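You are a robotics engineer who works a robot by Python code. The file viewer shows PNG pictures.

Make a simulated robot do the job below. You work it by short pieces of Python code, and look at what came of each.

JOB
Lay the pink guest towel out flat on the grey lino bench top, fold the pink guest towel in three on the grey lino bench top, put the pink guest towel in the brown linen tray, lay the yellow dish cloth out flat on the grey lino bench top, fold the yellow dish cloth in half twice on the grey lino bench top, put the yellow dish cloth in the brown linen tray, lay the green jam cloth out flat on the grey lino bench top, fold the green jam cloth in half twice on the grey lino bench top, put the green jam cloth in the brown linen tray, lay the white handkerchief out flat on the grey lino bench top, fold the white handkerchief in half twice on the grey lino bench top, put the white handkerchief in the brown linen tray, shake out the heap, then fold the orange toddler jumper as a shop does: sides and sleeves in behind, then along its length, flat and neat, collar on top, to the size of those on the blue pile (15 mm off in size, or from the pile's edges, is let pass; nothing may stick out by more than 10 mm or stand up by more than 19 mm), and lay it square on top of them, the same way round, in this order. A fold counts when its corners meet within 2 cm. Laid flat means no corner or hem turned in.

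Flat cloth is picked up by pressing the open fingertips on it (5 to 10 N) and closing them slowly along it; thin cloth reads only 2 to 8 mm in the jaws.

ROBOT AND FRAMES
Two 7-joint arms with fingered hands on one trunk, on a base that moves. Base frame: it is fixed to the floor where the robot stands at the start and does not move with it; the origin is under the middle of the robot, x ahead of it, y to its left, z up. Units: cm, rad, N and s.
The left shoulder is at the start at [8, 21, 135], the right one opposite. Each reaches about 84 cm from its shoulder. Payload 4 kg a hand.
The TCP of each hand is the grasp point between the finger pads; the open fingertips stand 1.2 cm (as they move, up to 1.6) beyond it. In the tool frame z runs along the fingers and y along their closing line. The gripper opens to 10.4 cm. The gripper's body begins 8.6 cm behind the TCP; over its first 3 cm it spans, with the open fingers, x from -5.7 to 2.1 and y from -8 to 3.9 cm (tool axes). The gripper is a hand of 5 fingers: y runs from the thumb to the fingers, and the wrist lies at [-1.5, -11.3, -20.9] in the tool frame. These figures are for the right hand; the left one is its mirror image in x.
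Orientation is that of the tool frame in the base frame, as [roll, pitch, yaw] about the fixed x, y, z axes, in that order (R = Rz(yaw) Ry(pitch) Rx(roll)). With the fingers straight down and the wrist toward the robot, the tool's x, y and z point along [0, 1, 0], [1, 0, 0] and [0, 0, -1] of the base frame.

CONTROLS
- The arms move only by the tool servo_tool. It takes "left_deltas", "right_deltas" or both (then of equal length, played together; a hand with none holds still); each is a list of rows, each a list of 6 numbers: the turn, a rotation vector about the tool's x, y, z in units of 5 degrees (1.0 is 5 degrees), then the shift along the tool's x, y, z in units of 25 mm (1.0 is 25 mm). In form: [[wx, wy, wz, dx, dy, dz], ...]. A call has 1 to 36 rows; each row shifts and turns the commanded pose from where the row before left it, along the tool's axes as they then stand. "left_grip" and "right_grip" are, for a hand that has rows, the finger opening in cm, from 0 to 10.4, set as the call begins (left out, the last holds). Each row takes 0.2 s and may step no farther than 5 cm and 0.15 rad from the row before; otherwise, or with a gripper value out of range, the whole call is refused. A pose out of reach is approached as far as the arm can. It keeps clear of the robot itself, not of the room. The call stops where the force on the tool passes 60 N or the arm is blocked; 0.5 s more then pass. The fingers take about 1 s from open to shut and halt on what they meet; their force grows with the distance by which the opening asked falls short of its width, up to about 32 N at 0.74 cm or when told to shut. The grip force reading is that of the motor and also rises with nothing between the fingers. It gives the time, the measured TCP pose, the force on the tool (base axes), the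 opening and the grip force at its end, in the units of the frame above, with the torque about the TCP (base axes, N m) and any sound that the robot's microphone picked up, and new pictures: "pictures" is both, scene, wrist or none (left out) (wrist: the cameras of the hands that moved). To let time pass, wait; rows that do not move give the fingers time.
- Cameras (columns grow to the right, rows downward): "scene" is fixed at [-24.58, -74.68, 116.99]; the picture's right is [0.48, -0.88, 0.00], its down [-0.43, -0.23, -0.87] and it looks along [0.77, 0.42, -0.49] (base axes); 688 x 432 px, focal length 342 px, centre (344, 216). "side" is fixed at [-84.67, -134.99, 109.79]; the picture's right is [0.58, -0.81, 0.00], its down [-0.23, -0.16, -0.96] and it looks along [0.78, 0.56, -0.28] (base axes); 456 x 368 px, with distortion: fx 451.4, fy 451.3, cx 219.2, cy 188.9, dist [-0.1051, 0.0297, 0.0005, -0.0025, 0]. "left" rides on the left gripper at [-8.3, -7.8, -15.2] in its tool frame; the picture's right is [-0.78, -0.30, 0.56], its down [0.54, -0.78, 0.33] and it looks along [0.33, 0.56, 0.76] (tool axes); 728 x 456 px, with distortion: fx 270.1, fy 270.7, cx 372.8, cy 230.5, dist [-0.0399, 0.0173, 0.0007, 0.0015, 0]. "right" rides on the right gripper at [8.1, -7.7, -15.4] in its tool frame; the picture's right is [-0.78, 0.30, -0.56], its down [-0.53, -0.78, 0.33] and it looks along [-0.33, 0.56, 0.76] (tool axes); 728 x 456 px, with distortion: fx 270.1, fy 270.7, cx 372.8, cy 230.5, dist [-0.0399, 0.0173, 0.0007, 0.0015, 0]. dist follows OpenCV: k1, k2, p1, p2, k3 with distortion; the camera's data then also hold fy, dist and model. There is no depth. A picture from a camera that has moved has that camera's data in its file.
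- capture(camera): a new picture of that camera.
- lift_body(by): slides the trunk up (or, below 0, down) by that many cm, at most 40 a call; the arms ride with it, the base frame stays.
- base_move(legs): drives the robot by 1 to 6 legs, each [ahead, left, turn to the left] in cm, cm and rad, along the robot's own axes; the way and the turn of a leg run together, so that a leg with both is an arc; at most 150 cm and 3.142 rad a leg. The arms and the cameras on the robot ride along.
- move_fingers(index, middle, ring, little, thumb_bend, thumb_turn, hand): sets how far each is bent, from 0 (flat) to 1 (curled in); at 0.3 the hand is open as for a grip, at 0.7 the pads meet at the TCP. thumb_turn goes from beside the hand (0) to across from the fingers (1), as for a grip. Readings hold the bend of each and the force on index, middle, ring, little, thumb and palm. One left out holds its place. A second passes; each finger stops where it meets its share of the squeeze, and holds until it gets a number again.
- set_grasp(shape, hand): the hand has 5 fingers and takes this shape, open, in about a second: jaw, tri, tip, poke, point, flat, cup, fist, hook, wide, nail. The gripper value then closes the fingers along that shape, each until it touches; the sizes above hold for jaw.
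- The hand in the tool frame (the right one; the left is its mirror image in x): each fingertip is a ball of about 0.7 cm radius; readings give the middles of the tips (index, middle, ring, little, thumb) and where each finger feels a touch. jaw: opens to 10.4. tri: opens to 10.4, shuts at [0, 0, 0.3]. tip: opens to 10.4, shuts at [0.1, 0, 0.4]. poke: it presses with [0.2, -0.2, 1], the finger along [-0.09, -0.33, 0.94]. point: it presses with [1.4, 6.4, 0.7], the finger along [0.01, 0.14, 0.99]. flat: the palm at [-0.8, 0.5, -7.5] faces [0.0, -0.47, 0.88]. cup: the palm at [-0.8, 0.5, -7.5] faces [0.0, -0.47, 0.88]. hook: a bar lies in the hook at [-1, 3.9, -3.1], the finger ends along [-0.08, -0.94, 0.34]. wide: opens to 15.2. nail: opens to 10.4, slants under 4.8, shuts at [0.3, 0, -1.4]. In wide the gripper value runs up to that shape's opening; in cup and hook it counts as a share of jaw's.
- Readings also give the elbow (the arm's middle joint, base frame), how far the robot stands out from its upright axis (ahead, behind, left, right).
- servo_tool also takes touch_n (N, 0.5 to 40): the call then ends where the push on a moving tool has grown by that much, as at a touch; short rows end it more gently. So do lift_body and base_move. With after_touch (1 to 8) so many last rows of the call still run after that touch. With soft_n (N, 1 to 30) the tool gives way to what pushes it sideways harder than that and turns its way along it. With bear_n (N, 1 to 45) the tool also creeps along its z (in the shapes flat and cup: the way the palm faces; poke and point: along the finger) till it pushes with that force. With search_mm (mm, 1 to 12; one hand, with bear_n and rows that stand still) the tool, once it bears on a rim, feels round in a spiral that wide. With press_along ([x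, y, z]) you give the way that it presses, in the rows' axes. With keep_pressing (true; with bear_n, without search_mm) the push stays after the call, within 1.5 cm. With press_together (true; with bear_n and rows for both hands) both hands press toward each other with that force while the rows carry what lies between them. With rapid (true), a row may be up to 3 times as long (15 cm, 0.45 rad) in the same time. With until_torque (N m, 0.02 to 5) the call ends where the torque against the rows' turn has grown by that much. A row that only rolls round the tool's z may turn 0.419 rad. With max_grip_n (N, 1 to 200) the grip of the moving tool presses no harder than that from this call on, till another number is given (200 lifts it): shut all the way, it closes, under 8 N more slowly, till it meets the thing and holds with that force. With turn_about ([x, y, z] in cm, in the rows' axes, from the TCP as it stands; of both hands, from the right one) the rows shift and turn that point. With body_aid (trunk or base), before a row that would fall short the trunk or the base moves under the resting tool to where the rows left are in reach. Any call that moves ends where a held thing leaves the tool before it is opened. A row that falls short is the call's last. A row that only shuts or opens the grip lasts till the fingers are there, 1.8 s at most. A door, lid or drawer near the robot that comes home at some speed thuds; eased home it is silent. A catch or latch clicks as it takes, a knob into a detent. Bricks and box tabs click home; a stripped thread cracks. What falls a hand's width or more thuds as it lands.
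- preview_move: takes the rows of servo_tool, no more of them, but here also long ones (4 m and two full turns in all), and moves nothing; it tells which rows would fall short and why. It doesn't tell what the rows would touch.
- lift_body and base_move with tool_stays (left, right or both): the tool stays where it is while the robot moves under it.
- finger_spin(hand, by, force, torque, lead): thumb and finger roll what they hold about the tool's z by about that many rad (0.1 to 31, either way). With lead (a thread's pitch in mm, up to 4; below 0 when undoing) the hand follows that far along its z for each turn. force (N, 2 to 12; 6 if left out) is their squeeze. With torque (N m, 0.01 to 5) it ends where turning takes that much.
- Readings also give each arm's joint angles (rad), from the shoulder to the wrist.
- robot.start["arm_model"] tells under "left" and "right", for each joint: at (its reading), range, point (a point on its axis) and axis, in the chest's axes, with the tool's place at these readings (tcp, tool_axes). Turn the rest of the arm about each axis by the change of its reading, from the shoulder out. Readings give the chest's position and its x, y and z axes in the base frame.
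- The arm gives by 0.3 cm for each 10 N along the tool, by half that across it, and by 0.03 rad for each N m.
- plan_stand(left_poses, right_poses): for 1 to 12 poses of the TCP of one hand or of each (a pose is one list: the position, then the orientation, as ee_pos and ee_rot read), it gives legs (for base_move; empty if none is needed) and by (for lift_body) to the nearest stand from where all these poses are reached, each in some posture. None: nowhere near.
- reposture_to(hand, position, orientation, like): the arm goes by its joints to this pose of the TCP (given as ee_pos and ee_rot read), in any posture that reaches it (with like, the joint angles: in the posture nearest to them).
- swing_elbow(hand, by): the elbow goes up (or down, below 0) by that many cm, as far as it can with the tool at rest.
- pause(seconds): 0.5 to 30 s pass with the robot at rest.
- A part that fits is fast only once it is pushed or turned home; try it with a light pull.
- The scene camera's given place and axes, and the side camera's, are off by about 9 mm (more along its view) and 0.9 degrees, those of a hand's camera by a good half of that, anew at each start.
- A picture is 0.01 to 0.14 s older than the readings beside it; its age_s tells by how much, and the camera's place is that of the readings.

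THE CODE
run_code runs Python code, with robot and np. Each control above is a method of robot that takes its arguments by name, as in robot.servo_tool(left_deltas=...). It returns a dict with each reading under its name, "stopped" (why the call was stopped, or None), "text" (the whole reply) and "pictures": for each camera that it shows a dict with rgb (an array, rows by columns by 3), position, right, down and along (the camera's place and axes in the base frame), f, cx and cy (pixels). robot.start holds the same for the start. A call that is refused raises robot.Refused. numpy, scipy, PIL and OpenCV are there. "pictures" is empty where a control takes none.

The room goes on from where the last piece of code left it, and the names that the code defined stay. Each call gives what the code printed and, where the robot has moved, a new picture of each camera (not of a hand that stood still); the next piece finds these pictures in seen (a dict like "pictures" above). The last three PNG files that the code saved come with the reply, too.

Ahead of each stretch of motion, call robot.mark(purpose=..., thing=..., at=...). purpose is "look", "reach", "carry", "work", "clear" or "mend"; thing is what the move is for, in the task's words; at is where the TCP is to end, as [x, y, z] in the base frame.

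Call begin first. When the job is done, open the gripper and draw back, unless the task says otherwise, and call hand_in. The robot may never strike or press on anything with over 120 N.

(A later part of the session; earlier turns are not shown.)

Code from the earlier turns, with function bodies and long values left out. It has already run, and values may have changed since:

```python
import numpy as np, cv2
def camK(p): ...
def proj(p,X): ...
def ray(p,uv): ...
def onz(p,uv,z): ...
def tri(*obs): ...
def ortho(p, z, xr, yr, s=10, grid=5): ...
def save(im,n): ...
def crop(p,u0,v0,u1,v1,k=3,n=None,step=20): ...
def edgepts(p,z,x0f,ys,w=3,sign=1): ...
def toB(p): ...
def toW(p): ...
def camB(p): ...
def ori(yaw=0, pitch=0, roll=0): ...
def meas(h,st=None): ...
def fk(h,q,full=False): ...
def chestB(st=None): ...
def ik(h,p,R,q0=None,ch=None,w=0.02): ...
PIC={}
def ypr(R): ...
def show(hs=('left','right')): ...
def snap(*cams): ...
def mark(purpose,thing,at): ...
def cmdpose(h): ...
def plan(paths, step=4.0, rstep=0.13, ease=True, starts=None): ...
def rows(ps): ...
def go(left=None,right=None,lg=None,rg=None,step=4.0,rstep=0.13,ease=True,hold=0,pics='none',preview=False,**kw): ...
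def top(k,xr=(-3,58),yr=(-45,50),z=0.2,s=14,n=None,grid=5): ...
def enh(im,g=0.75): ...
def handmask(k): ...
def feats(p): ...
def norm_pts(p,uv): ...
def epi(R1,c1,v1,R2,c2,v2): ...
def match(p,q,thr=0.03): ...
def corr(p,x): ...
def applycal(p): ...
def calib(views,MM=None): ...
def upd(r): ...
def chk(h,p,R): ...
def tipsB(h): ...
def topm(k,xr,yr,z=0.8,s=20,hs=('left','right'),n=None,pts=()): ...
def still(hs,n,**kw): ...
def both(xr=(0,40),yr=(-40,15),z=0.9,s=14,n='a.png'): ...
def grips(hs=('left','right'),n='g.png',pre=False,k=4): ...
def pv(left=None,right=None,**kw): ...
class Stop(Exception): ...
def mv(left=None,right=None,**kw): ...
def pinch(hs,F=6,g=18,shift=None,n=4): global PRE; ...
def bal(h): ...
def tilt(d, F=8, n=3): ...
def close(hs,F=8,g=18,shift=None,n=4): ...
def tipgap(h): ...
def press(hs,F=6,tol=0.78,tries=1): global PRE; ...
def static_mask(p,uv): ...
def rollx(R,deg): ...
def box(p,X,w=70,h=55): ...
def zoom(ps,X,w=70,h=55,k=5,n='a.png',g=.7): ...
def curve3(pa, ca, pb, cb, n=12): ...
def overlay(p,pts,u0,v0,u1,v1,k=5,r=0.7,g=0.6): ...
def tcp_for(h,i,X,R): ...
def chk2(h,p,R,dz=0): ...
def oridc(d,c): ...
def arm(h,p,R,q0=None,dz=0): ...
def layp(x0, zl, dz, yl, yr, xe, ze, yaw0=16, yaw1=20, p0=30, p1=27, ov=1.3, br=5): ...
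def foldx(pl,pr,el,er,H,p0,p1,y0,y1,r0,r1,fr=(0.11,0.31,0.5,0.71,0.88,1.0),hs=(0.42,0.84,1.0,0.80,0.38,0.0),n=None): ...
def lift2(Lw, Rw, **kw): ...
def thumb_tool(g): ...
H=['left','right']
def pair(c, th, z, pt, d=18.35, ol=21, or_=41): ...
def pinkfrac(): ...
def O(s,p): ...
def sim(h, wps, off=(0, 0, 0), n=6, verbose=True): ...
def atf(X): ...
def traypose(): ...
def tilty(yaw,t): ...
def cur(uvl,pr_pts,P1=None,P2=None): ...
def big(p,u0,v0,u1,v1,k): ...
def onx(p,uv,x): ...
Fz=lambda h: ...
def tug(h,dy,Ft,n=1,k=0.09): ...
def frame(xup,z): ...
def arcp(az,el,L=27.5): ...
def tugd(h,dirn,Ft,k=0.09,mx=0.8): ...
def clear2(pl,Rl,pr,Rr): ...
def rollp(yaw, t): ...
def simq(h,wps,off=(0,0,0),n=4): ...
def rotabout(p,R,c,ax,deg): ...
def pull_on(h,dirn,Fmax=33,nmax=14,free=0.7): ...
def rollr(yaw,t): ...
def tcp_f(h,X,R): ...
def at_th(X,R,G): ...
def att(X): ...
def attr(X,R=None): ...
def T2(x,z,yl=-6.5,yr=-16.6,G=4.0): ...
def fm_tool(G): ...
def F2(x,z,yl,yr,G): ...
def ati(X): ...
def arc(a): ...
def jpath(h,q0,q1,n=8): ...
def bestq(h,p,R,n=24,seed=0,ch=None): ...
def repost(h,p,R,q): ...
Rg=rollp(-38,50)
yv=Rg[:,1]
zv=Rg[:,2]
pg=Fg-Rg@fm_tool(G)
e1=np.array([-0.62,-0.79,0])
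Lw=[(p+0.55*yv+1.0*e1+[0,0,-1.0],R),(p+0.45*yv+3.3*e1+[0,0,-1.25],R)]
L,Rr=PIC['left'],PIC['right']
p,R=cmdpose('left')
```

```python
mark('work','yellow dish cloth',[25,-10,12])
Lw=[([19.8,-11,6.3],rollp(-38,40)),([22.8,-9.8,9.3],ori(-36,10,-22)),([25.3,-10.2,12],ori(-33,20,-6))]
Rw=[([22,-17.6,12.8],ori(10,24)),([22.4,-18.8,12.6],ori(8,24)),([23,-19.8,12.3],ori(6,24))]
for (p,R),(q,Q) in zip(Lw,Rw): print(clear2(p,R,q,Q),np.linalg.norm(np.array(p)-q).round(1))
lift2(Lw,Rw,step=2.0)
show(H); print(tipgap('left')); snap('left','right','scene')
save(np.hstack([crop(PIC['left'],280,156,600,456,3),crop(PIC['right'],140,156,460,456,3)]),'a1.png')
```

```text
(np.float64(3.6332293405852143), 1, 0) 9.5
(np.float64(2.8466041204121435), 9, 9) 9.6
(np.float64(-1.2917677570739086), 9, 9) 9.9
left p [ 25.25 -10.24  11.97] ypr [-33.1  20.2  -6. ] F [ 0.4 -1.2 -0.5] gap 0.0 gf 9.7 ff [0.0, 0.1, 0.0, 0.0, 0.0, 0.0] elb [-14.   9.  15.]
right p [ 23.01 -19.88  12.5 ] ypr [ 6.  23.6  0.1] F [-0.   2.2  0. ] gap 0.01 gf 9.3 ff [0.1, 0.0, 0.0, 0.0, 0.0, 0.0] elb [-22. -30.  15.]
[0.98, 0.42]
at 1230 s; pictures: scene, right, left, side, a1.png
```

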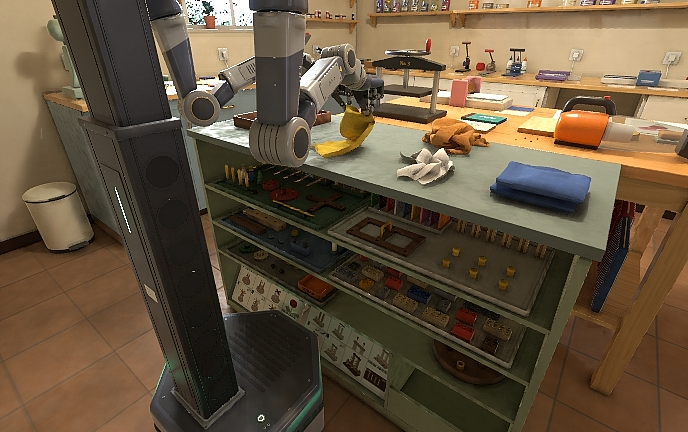

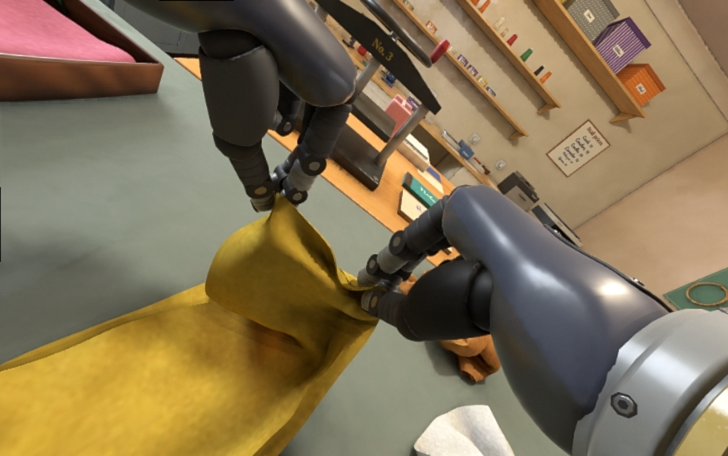

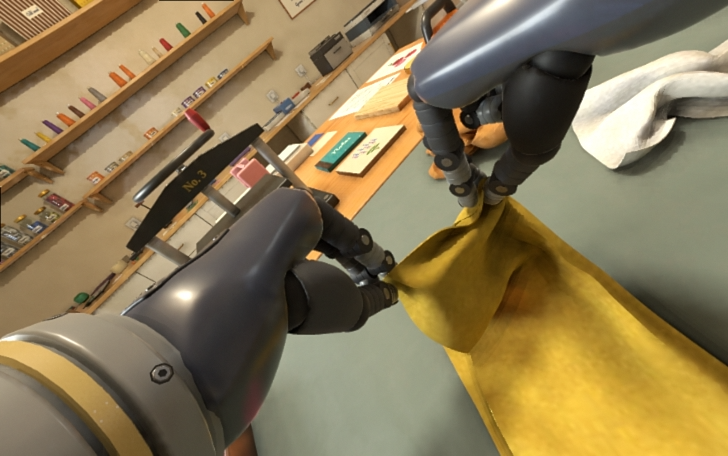

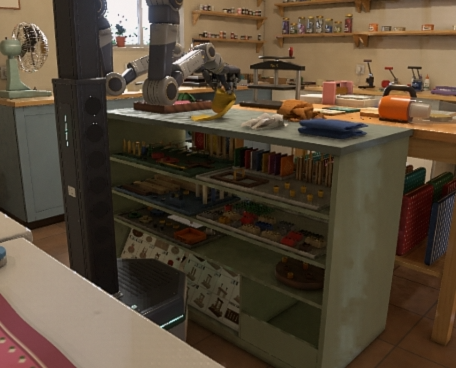

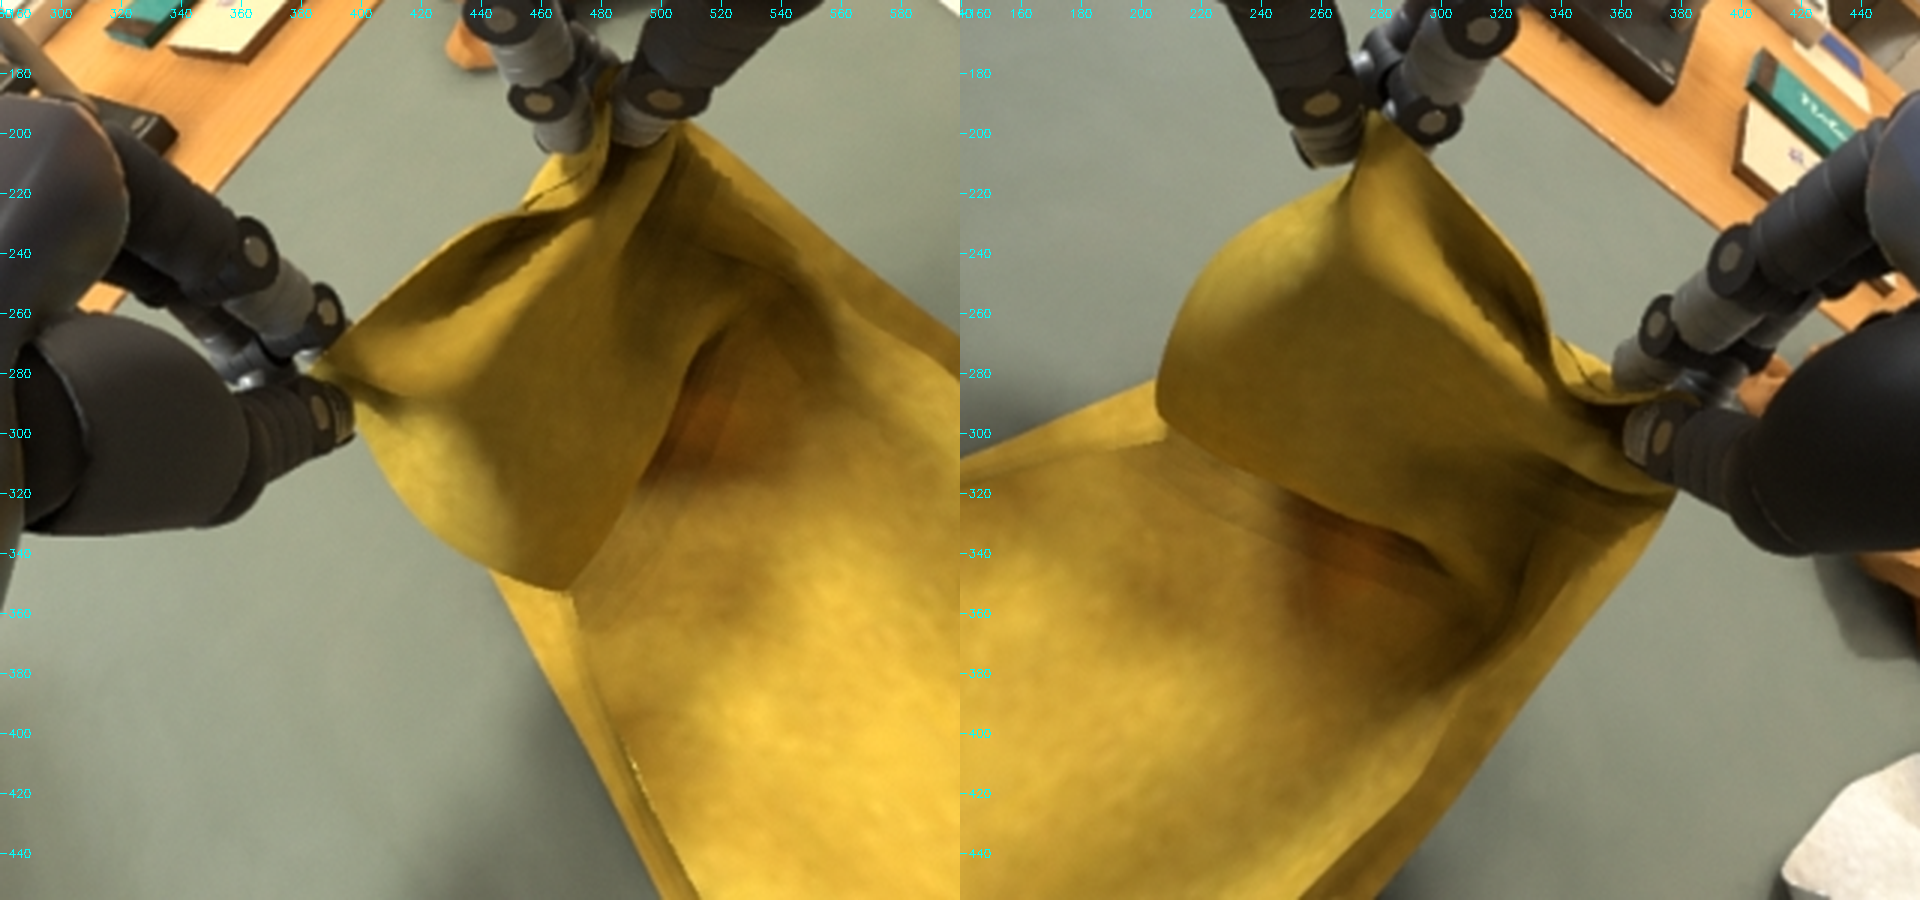

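```python
snap('side'); save(np.hstack([enh(crop(PIC['scene'],305,85,395,165,11,step=10),0.8),enh(crop(PIC['side'],180,65,260,130,12,step=10),0.8)[:780].repeat(1,0) if False else cv2.resize(enh(crop(PIC['side'],180,60,260,131,12,step=10),0.8),(990,880))]),'a1.png')
```

```text
at 1230 s; pictures: a1.png
```

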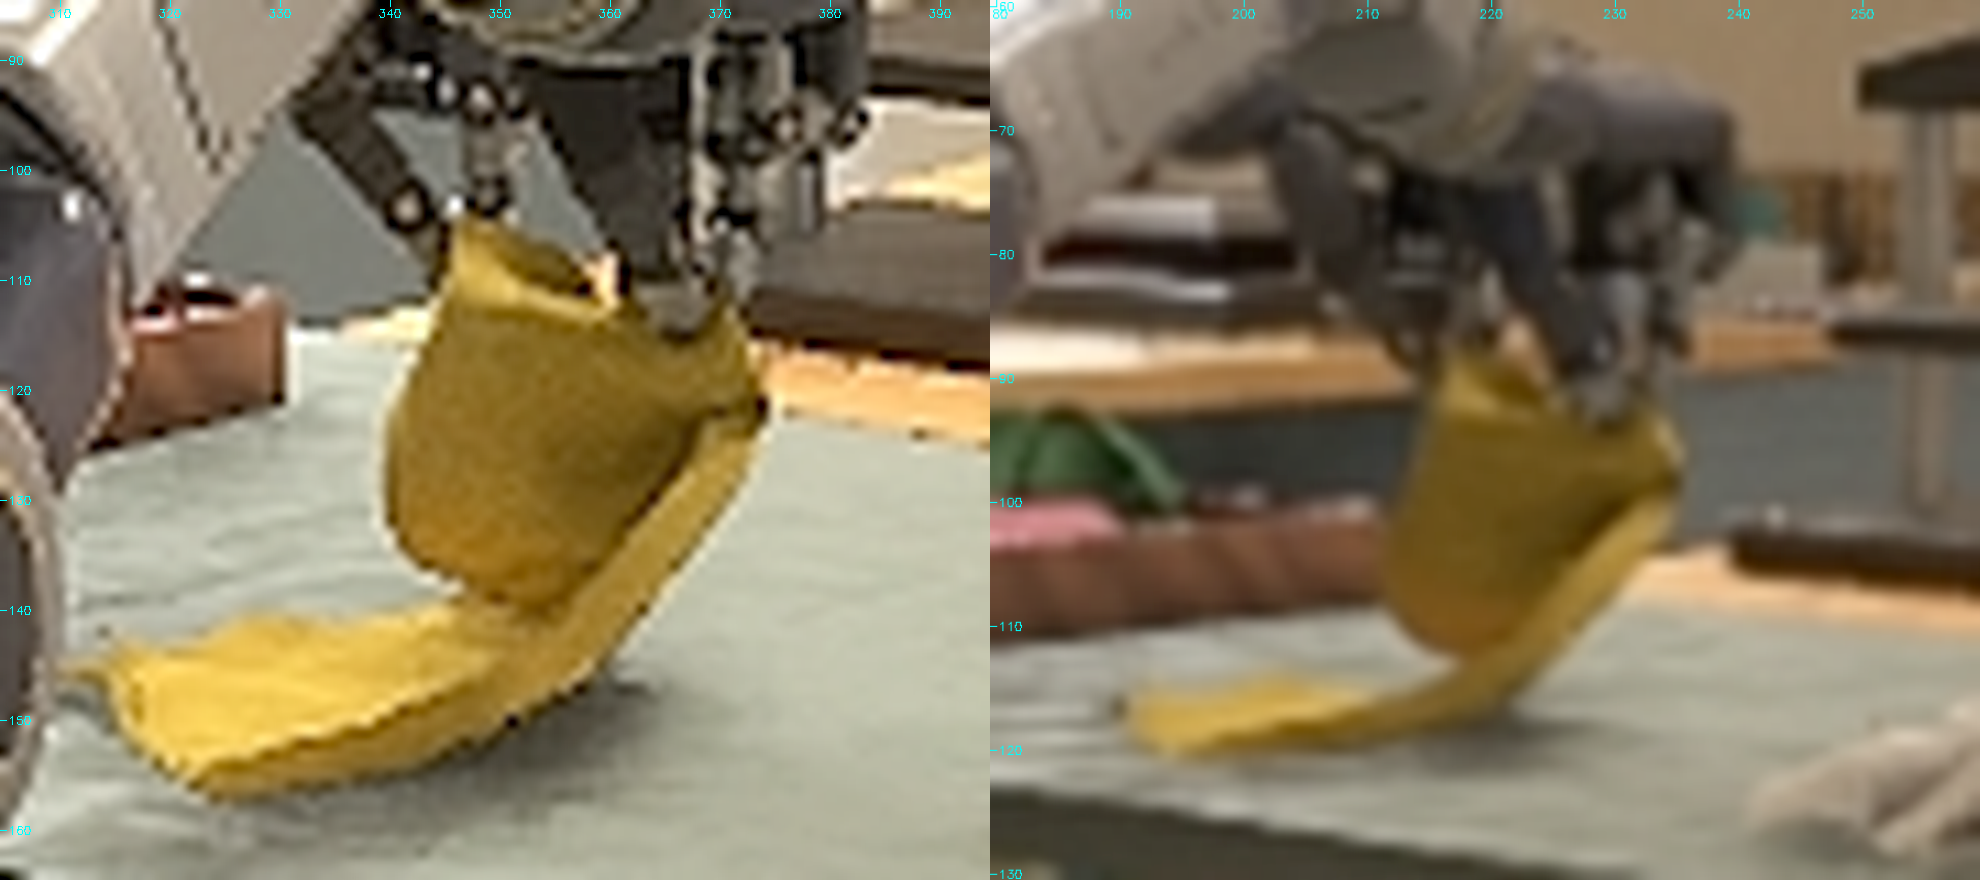

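```python
Lw=[([24.5,-9.2,16],ori(-32,22,-4)),([19,-7.2,23],ori(-26,24)),([11,-5.4,29.5],ori(-22,26)),([6,-5.2,31],ori(-21,26))]
Rw=[([22.3,-19.2,16],ori(14,24)),([17.5,-17.4,23],ori(18,24)),([11,-15.7,29.5],ori(21,26)),([6,-15.5,31],ori(21,26))]
cl=[round(clear2(p,R,q,Q)[0],1) for (p,R),(q,Q) in zip(Lw,Rw)]; print(cl,simq('left',Lw),simq('right',Rw))
if min(cl)>0.5:
    mark('carry','yellow dish cloth',[6,-10.3,31])
    lift2(Lw,Rw,step=2.6)
    show(H); print(tipgap('left'),tipgap('right')); snap('left','right','scene','side')
    save(np.hstack([enh(crop(PIC['scene'],260,20,380,170,7,step=10),0.8),enh(crop(PIC['side'],140,20,240,125,10,step=10),0.8)]),'a1.png')
```

```text
[np.float64(0.4), np.float64(-1.1), np.float64(-1.2), np.float64(-1.5)] (0.9, np.float64(0.0), array([-17.,   5.,  16.]), array([-1.29,  0.33,  0.36,  2.57, -0.59, -1.77,  0.05])) (3.8, np.float64(0.0), array([ -6., -30.,  18.]), array([-0.03,  0.5 , -0.66,  2.57, -0.09, -1.99,  0.35]))
at 1230 s; pictures: none, as the robot has not moved
```

```python
def OL(y=22,p=26,r=16): return ori(-y,p,-r)
def OR(y=22,p=26,r=16): return ori(y,p,r)
Lw=[([23.5,-8.2,15],ori(-30,22,-10)),([19.5,-5.4,20],OL())]
Rw=[([21.8,-18.4,15],ori(14,24,8)),([19.5,-15.7,20],OR())]
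cl=[round(clear2(p,R,q,Q)[0],1) for (p,R),(q,Q) in zip(Lw,Rw)]; print(cl,simq('left',Lw),simq('right',Rw))
if min(cl)>0.5:
    mark('carry','yellow dish cloth',[8,-10.5,31])
    lift2(Lw,Rw,step=2.6)
    r=upd(robot.lift_body(by=11)); print(r['stopped'])
    r=upd(robot.base_move(legs=[[-11.5,0,0]])); print(r['stopped'],chestB()[0])
    show(H); print(tipgap('left'),tipgap('right')); snap('left','right','scene','side')
    save(np.hstack([enh(crop(PIC['scene'],260,20,380,170,7,step=10),0.8),enh(crop(PIC['side'],140,20,240,125,10,step=10),0.8)]),'a1.png')
```

```text
[np.float64(3.7), np.float64(6.7)] (0.0, np.float64(0.48), array([-19.,  12.,  15.]), array([-0.53,  0.06,  0.35,  2.08,  0.44, -1.11, -0.16])) (0.0, np.float64(0.47), array([-19., -29.,  15.]), array([-0.21,  0.05,  0.23,  2.1 ,  0.62, -1.19, -0.31]))
None
None [-38.23062829  -8.08308554  55.86      ]
left p [ 7.89 -5.22 30.91] ypr [-21.9  26.  -16. ] F [ 0.6 -2.1 -1.1] gap 0.0 gf 9.6 ff [0.0, 0.0, 0.1, 0.1, 0.1, 0.0] elb [-31.  12.  26.]
right p [  7.9  -15.45  30.75] ypr [22.  26.  15.9] F [0.3 2.7 0. ] gap 0.01 gf 8.3 ff [0.0, 0.1, 0.0, 0.0, 0.1, 0.1] elb [-31. -29.  26.]
[1.13, 0.43] [1.23, 1.45]
at 1239 s; pictures: scene, right, left, side, a1.png
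```

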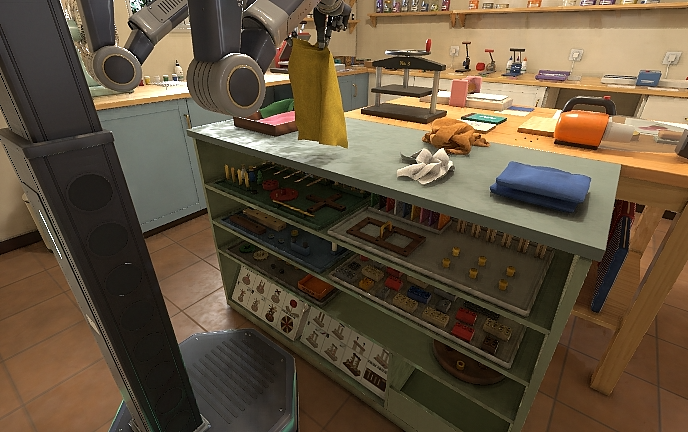

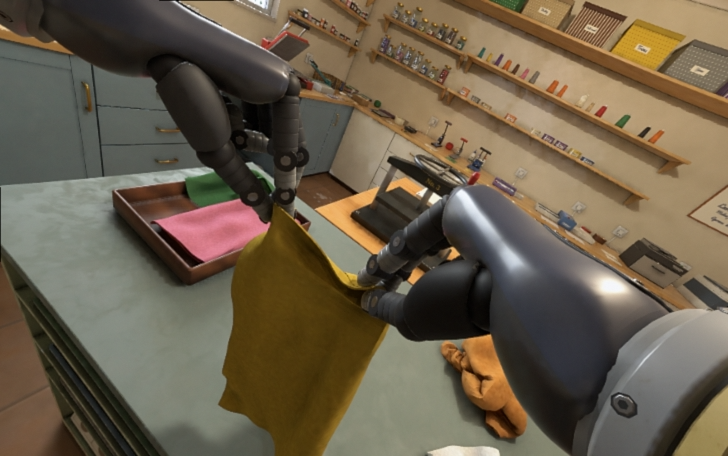

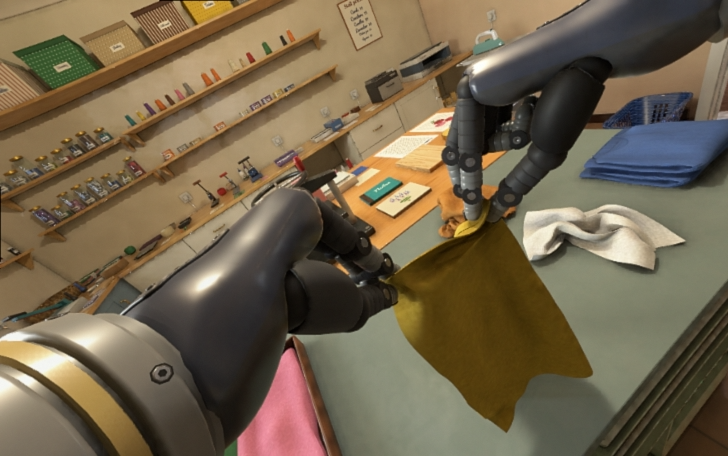

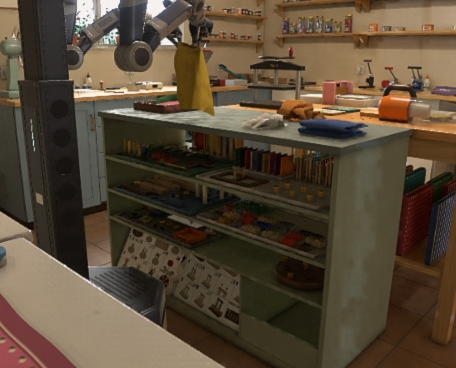

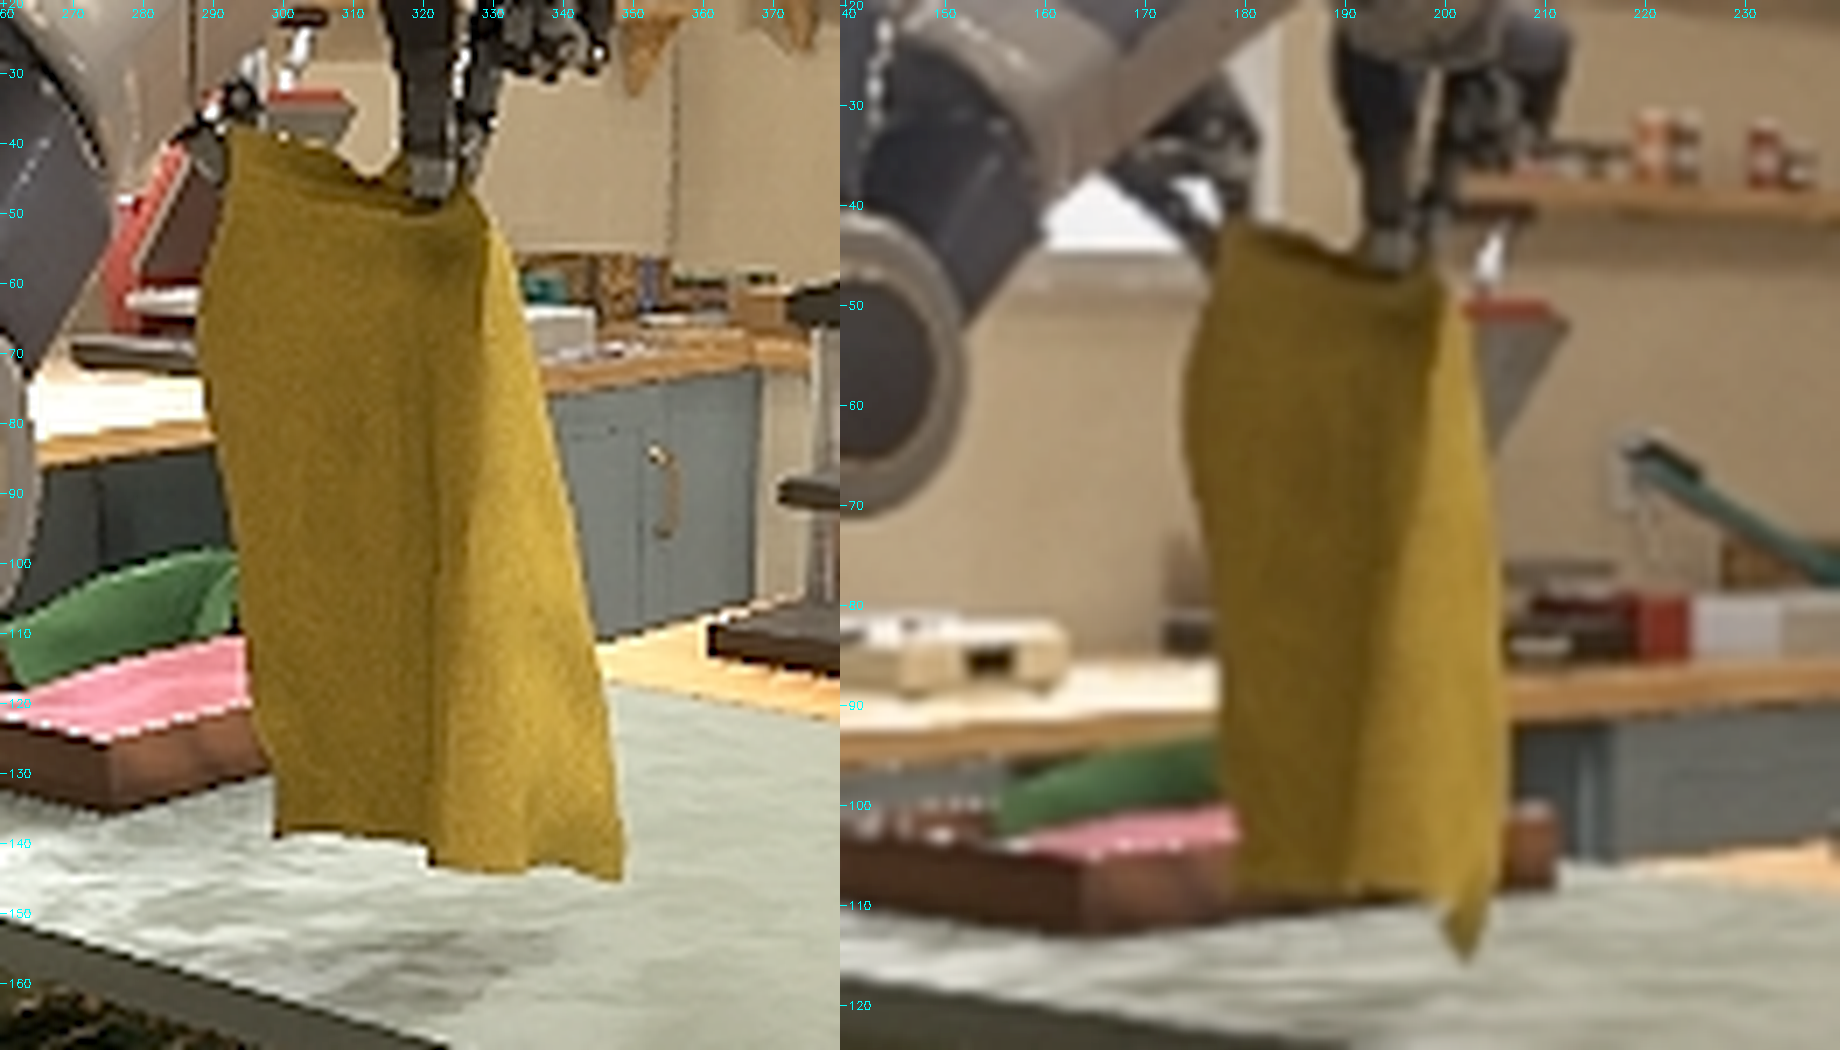

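```python
save(np.hstack([enh(crop(PIC['left'],370,190,610,440,4),0.65),enh(crop(PIC['right'],190,206,430,456,4),0.65)]),'a1.png')
L,Rr,Sc,Sd=PIC['left'],PIC['right'],PIC['scene'],PIC['side']
print('A inner',tri((L,(506,432)),(Rr,(218,404))),tri((L,(506,432)),(Sc,(299,139))))
print('crease',tri((L,(592,376)),(Sc,(321,143))),tri((L,(592,376)),(Sc,(348,145))))
print('low tip',tri((Sd,(202,115)),(Sc,(348,145))),tri((Sd,(190,108)),(Sc,(321,143))))
```

```text
A inner (array([ 4.75290412, -7.67774499,  4.92730171]), [0.02, 0.02]) (array([ 5.1560844 , -7.86672601,  3.89073604]), [0.09, 0.09])
crease (array([  2.18649684, -18.92505219,   5.4501403 ]), [0.04, 0.04]) (array([  4.92118213, -22.32471117,   3.46145458]), [3.15, 3.15])
low tip (array([  4.6749382 , -24.20239895,   3.81160654]), [2.05, 2.05]) (array([  2.68296432, -18.06403283,   4.95691818]), [0.42, 0.42])
at 1239 s; pictures: a1.png
```

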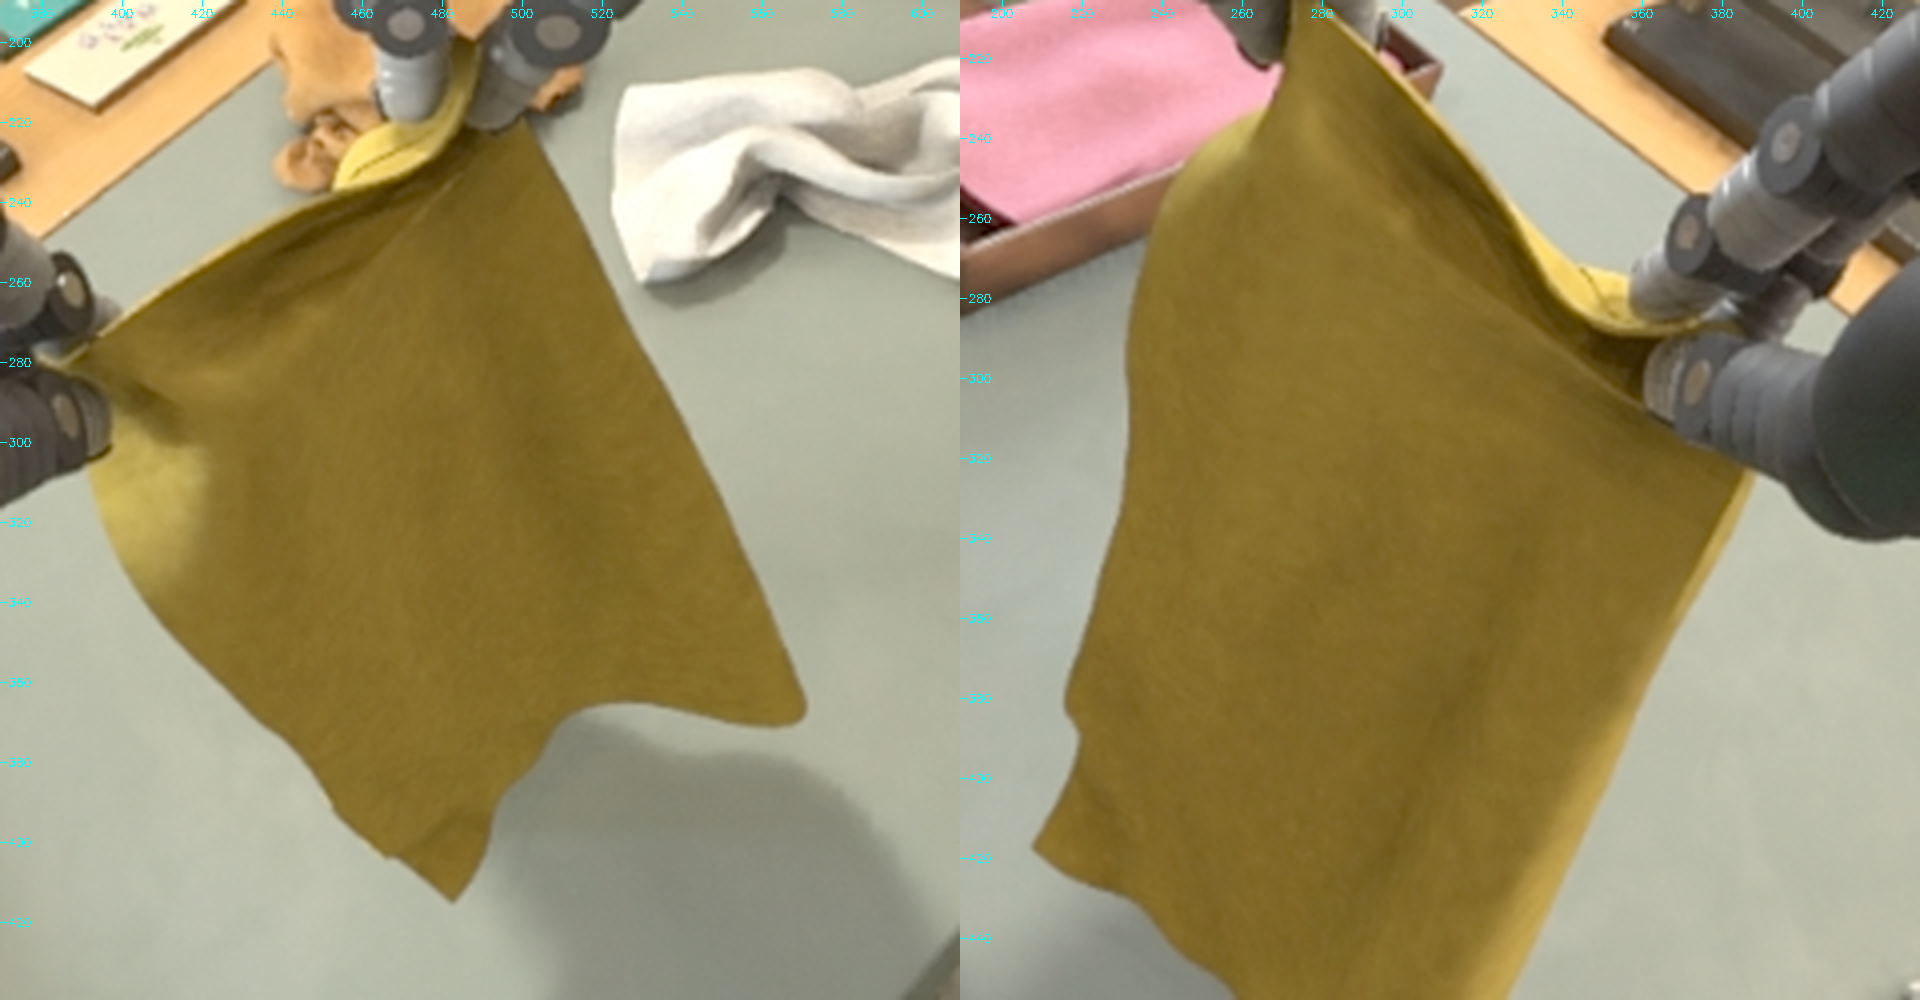

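```python
mark('mend','yellow dish cloth',[10,-28,28])
r=upd(robot.lift_body(by=11)); print(r['stopped'])
Rw=[([8.3,-15.6,42.5],OR()),([9.5,-17.5,44.5],OR()),([9,-26,38],ori(30,18,30)),([8,-27,27],rollr(36,60))]
Lw=[([8,-5.2,42],OL()),([8.3,-5.2,42],OL()),([10,-5,43],OL(24,27,8)),([11,-5,44],OL(25,28,0))]
cl=[round(clear2(p,R,q,Q)[0],1) for (p,R),(q,Q) in zip(Lw,Rw)]; print(cl,simq('left',Lw),simq('right',Rw))
still(['right'],4,right_grip=3.6)
lift2(Lw,Rw,step=3.5)
upd(robot.pause(seconds=1.0))
show(H); print(tipgap('left')); snap('left','right','scene','side')
save(np.hstack([enh(crop(PIC['scene'],260,0,380,170,6,step=10),0.8),enh(crop(PIC['side'],140,0,240,127,8,step=10),0.8)[:1016].repeat(1,0) if False else cv2.resize(enh(crop(PIC['side'],140,0,240,127,8,step=10),0.8),(800,1020))]),'a1.png')
```

```text
None
[np.float64(6.8), np.float64(9.0), np.float64(17.7), np.float64(23.3)] (0.0, np.float64(0.41), array([-24.,   7.,  33.]), array([-0.61,  0.36,  0.32,  2.12,  0.07, -1.34, -0.17])) (0.0, np.float64(0.02), array([-15., -32.,  36.]), array([ 0.25,  0.61,  0.4 ,  0.95,  0.87, -1.99, -0.6 ]))
left p [11.04 -4.94 44.  ] ypr [-25.2  27.9   0. ] F [ 0.3 -0.1 -0.5] gap 0.0 gf 9.9 ff [0.0, 0.0, 0.1, 0.0, 0.1, 0.0] elb [-23.   7.  33.]
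right p [  7.93 -27.18  26.94] ypr [36.  -0.2 59.8] F [ 0.9 -0.5 -0.1] gap 3.74 gf 0.1 ff [0.0, 0.0, 0.0, 0.1, 0.0, 0.0] elb [-15. -32.  36.]
[0.98, 0.43]
at 1250 s; pictures: scene, right, left, side, a1.png
```

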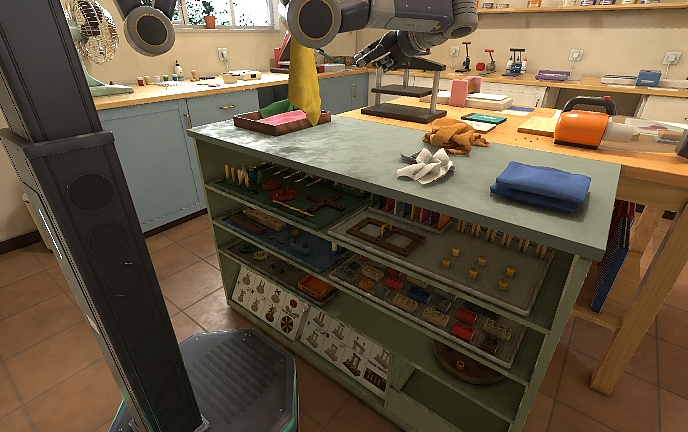

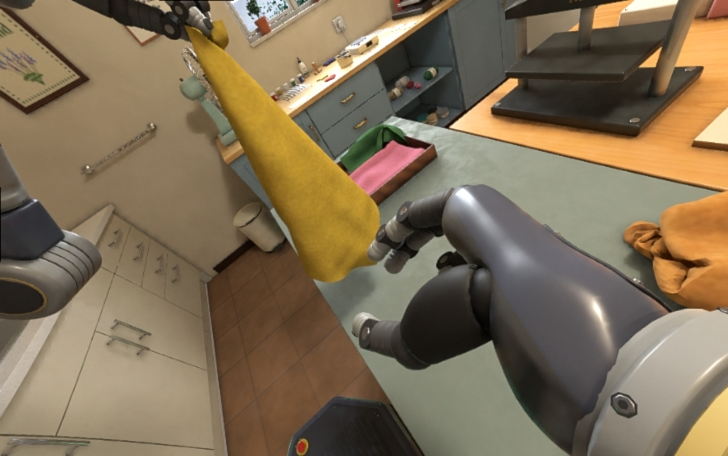

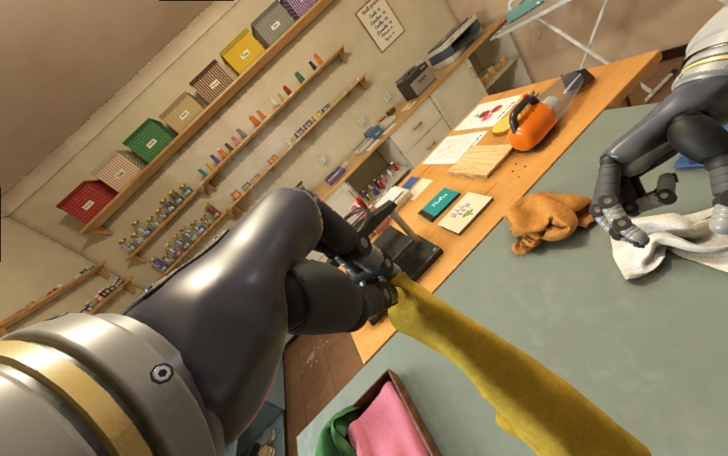

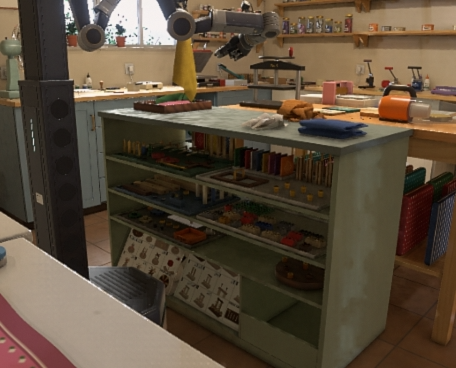

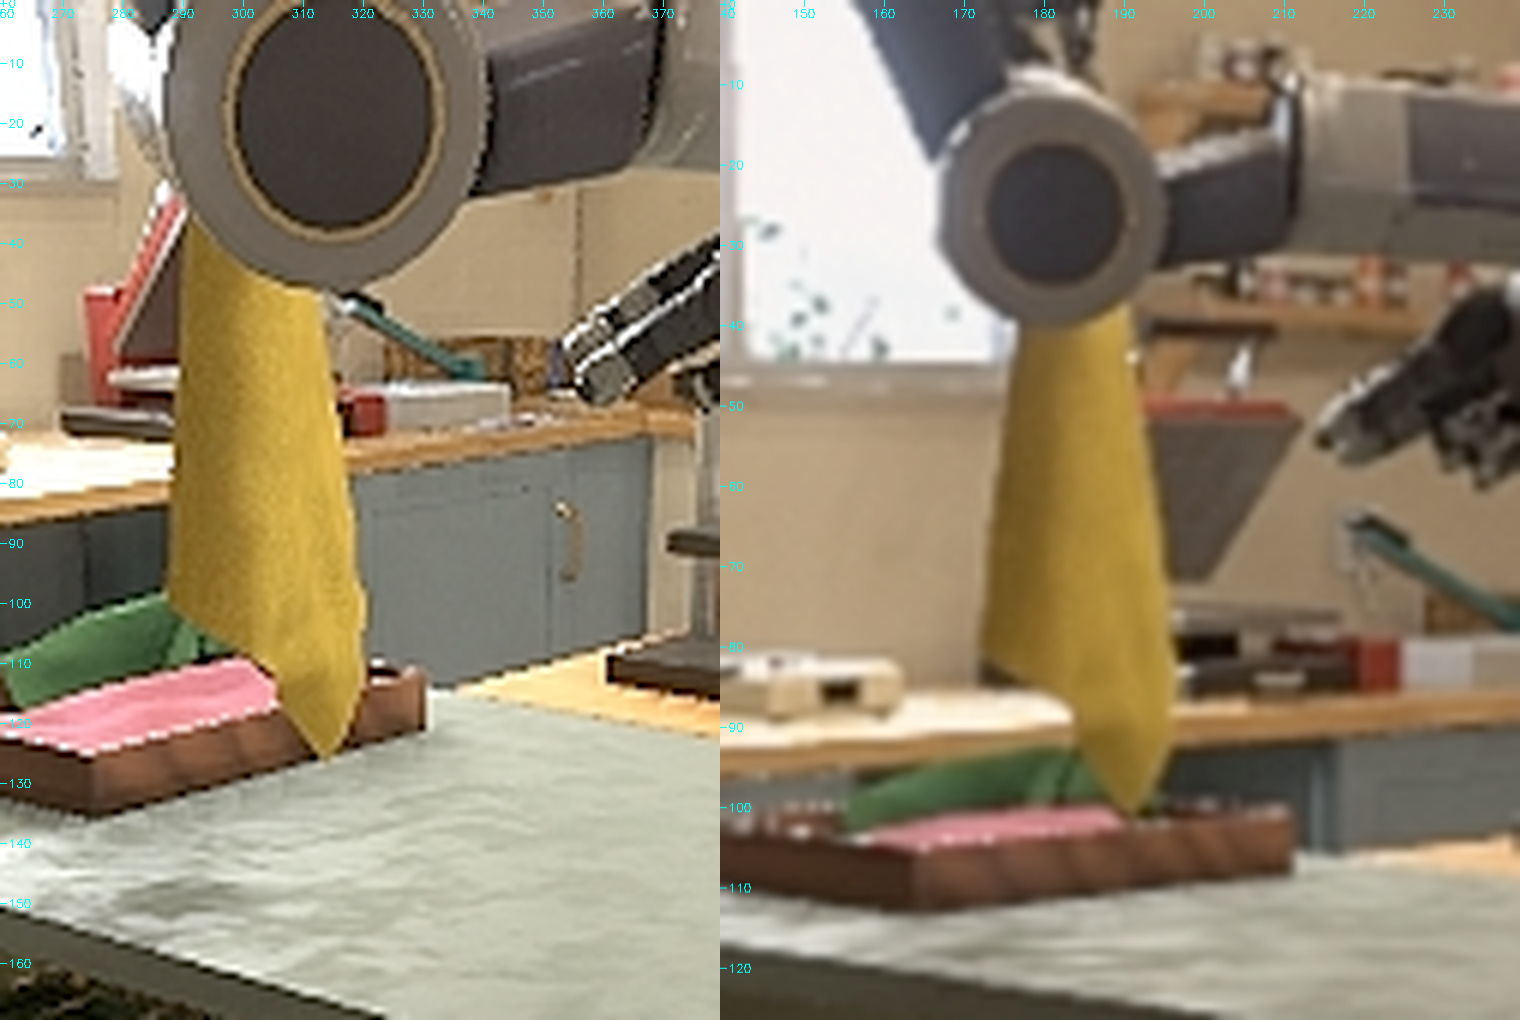

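```python
Lw=[([11,-6,44],ori(-65,24)),([11,-7,44],ori(-108,20))]
print(simq('left',Lw))
mv(left=Lw,step=3,rstep=0.13)
upd(robot.pause(seconds=1.0))
snap('left','right','scene','side')
save(np.hstack([enh(crop(PIC['scene'],270,20,350,140,8,step=10),0.8),enh(crop(PIC['right'],160,0,440,320,3),0.8),enh(crop(PIC['side'],160,20,210,116,10,step=10),0.8)]),'a1.png')
```

```text
(0.0, np.float64(0.0), array([-7., 12., 43.]), array([-0.03,  0.97, -0.08,  1.14,  1.21, -2.01, -1.2 ]))
at 1254 s; pictures: scene, left, side, a1.png
```

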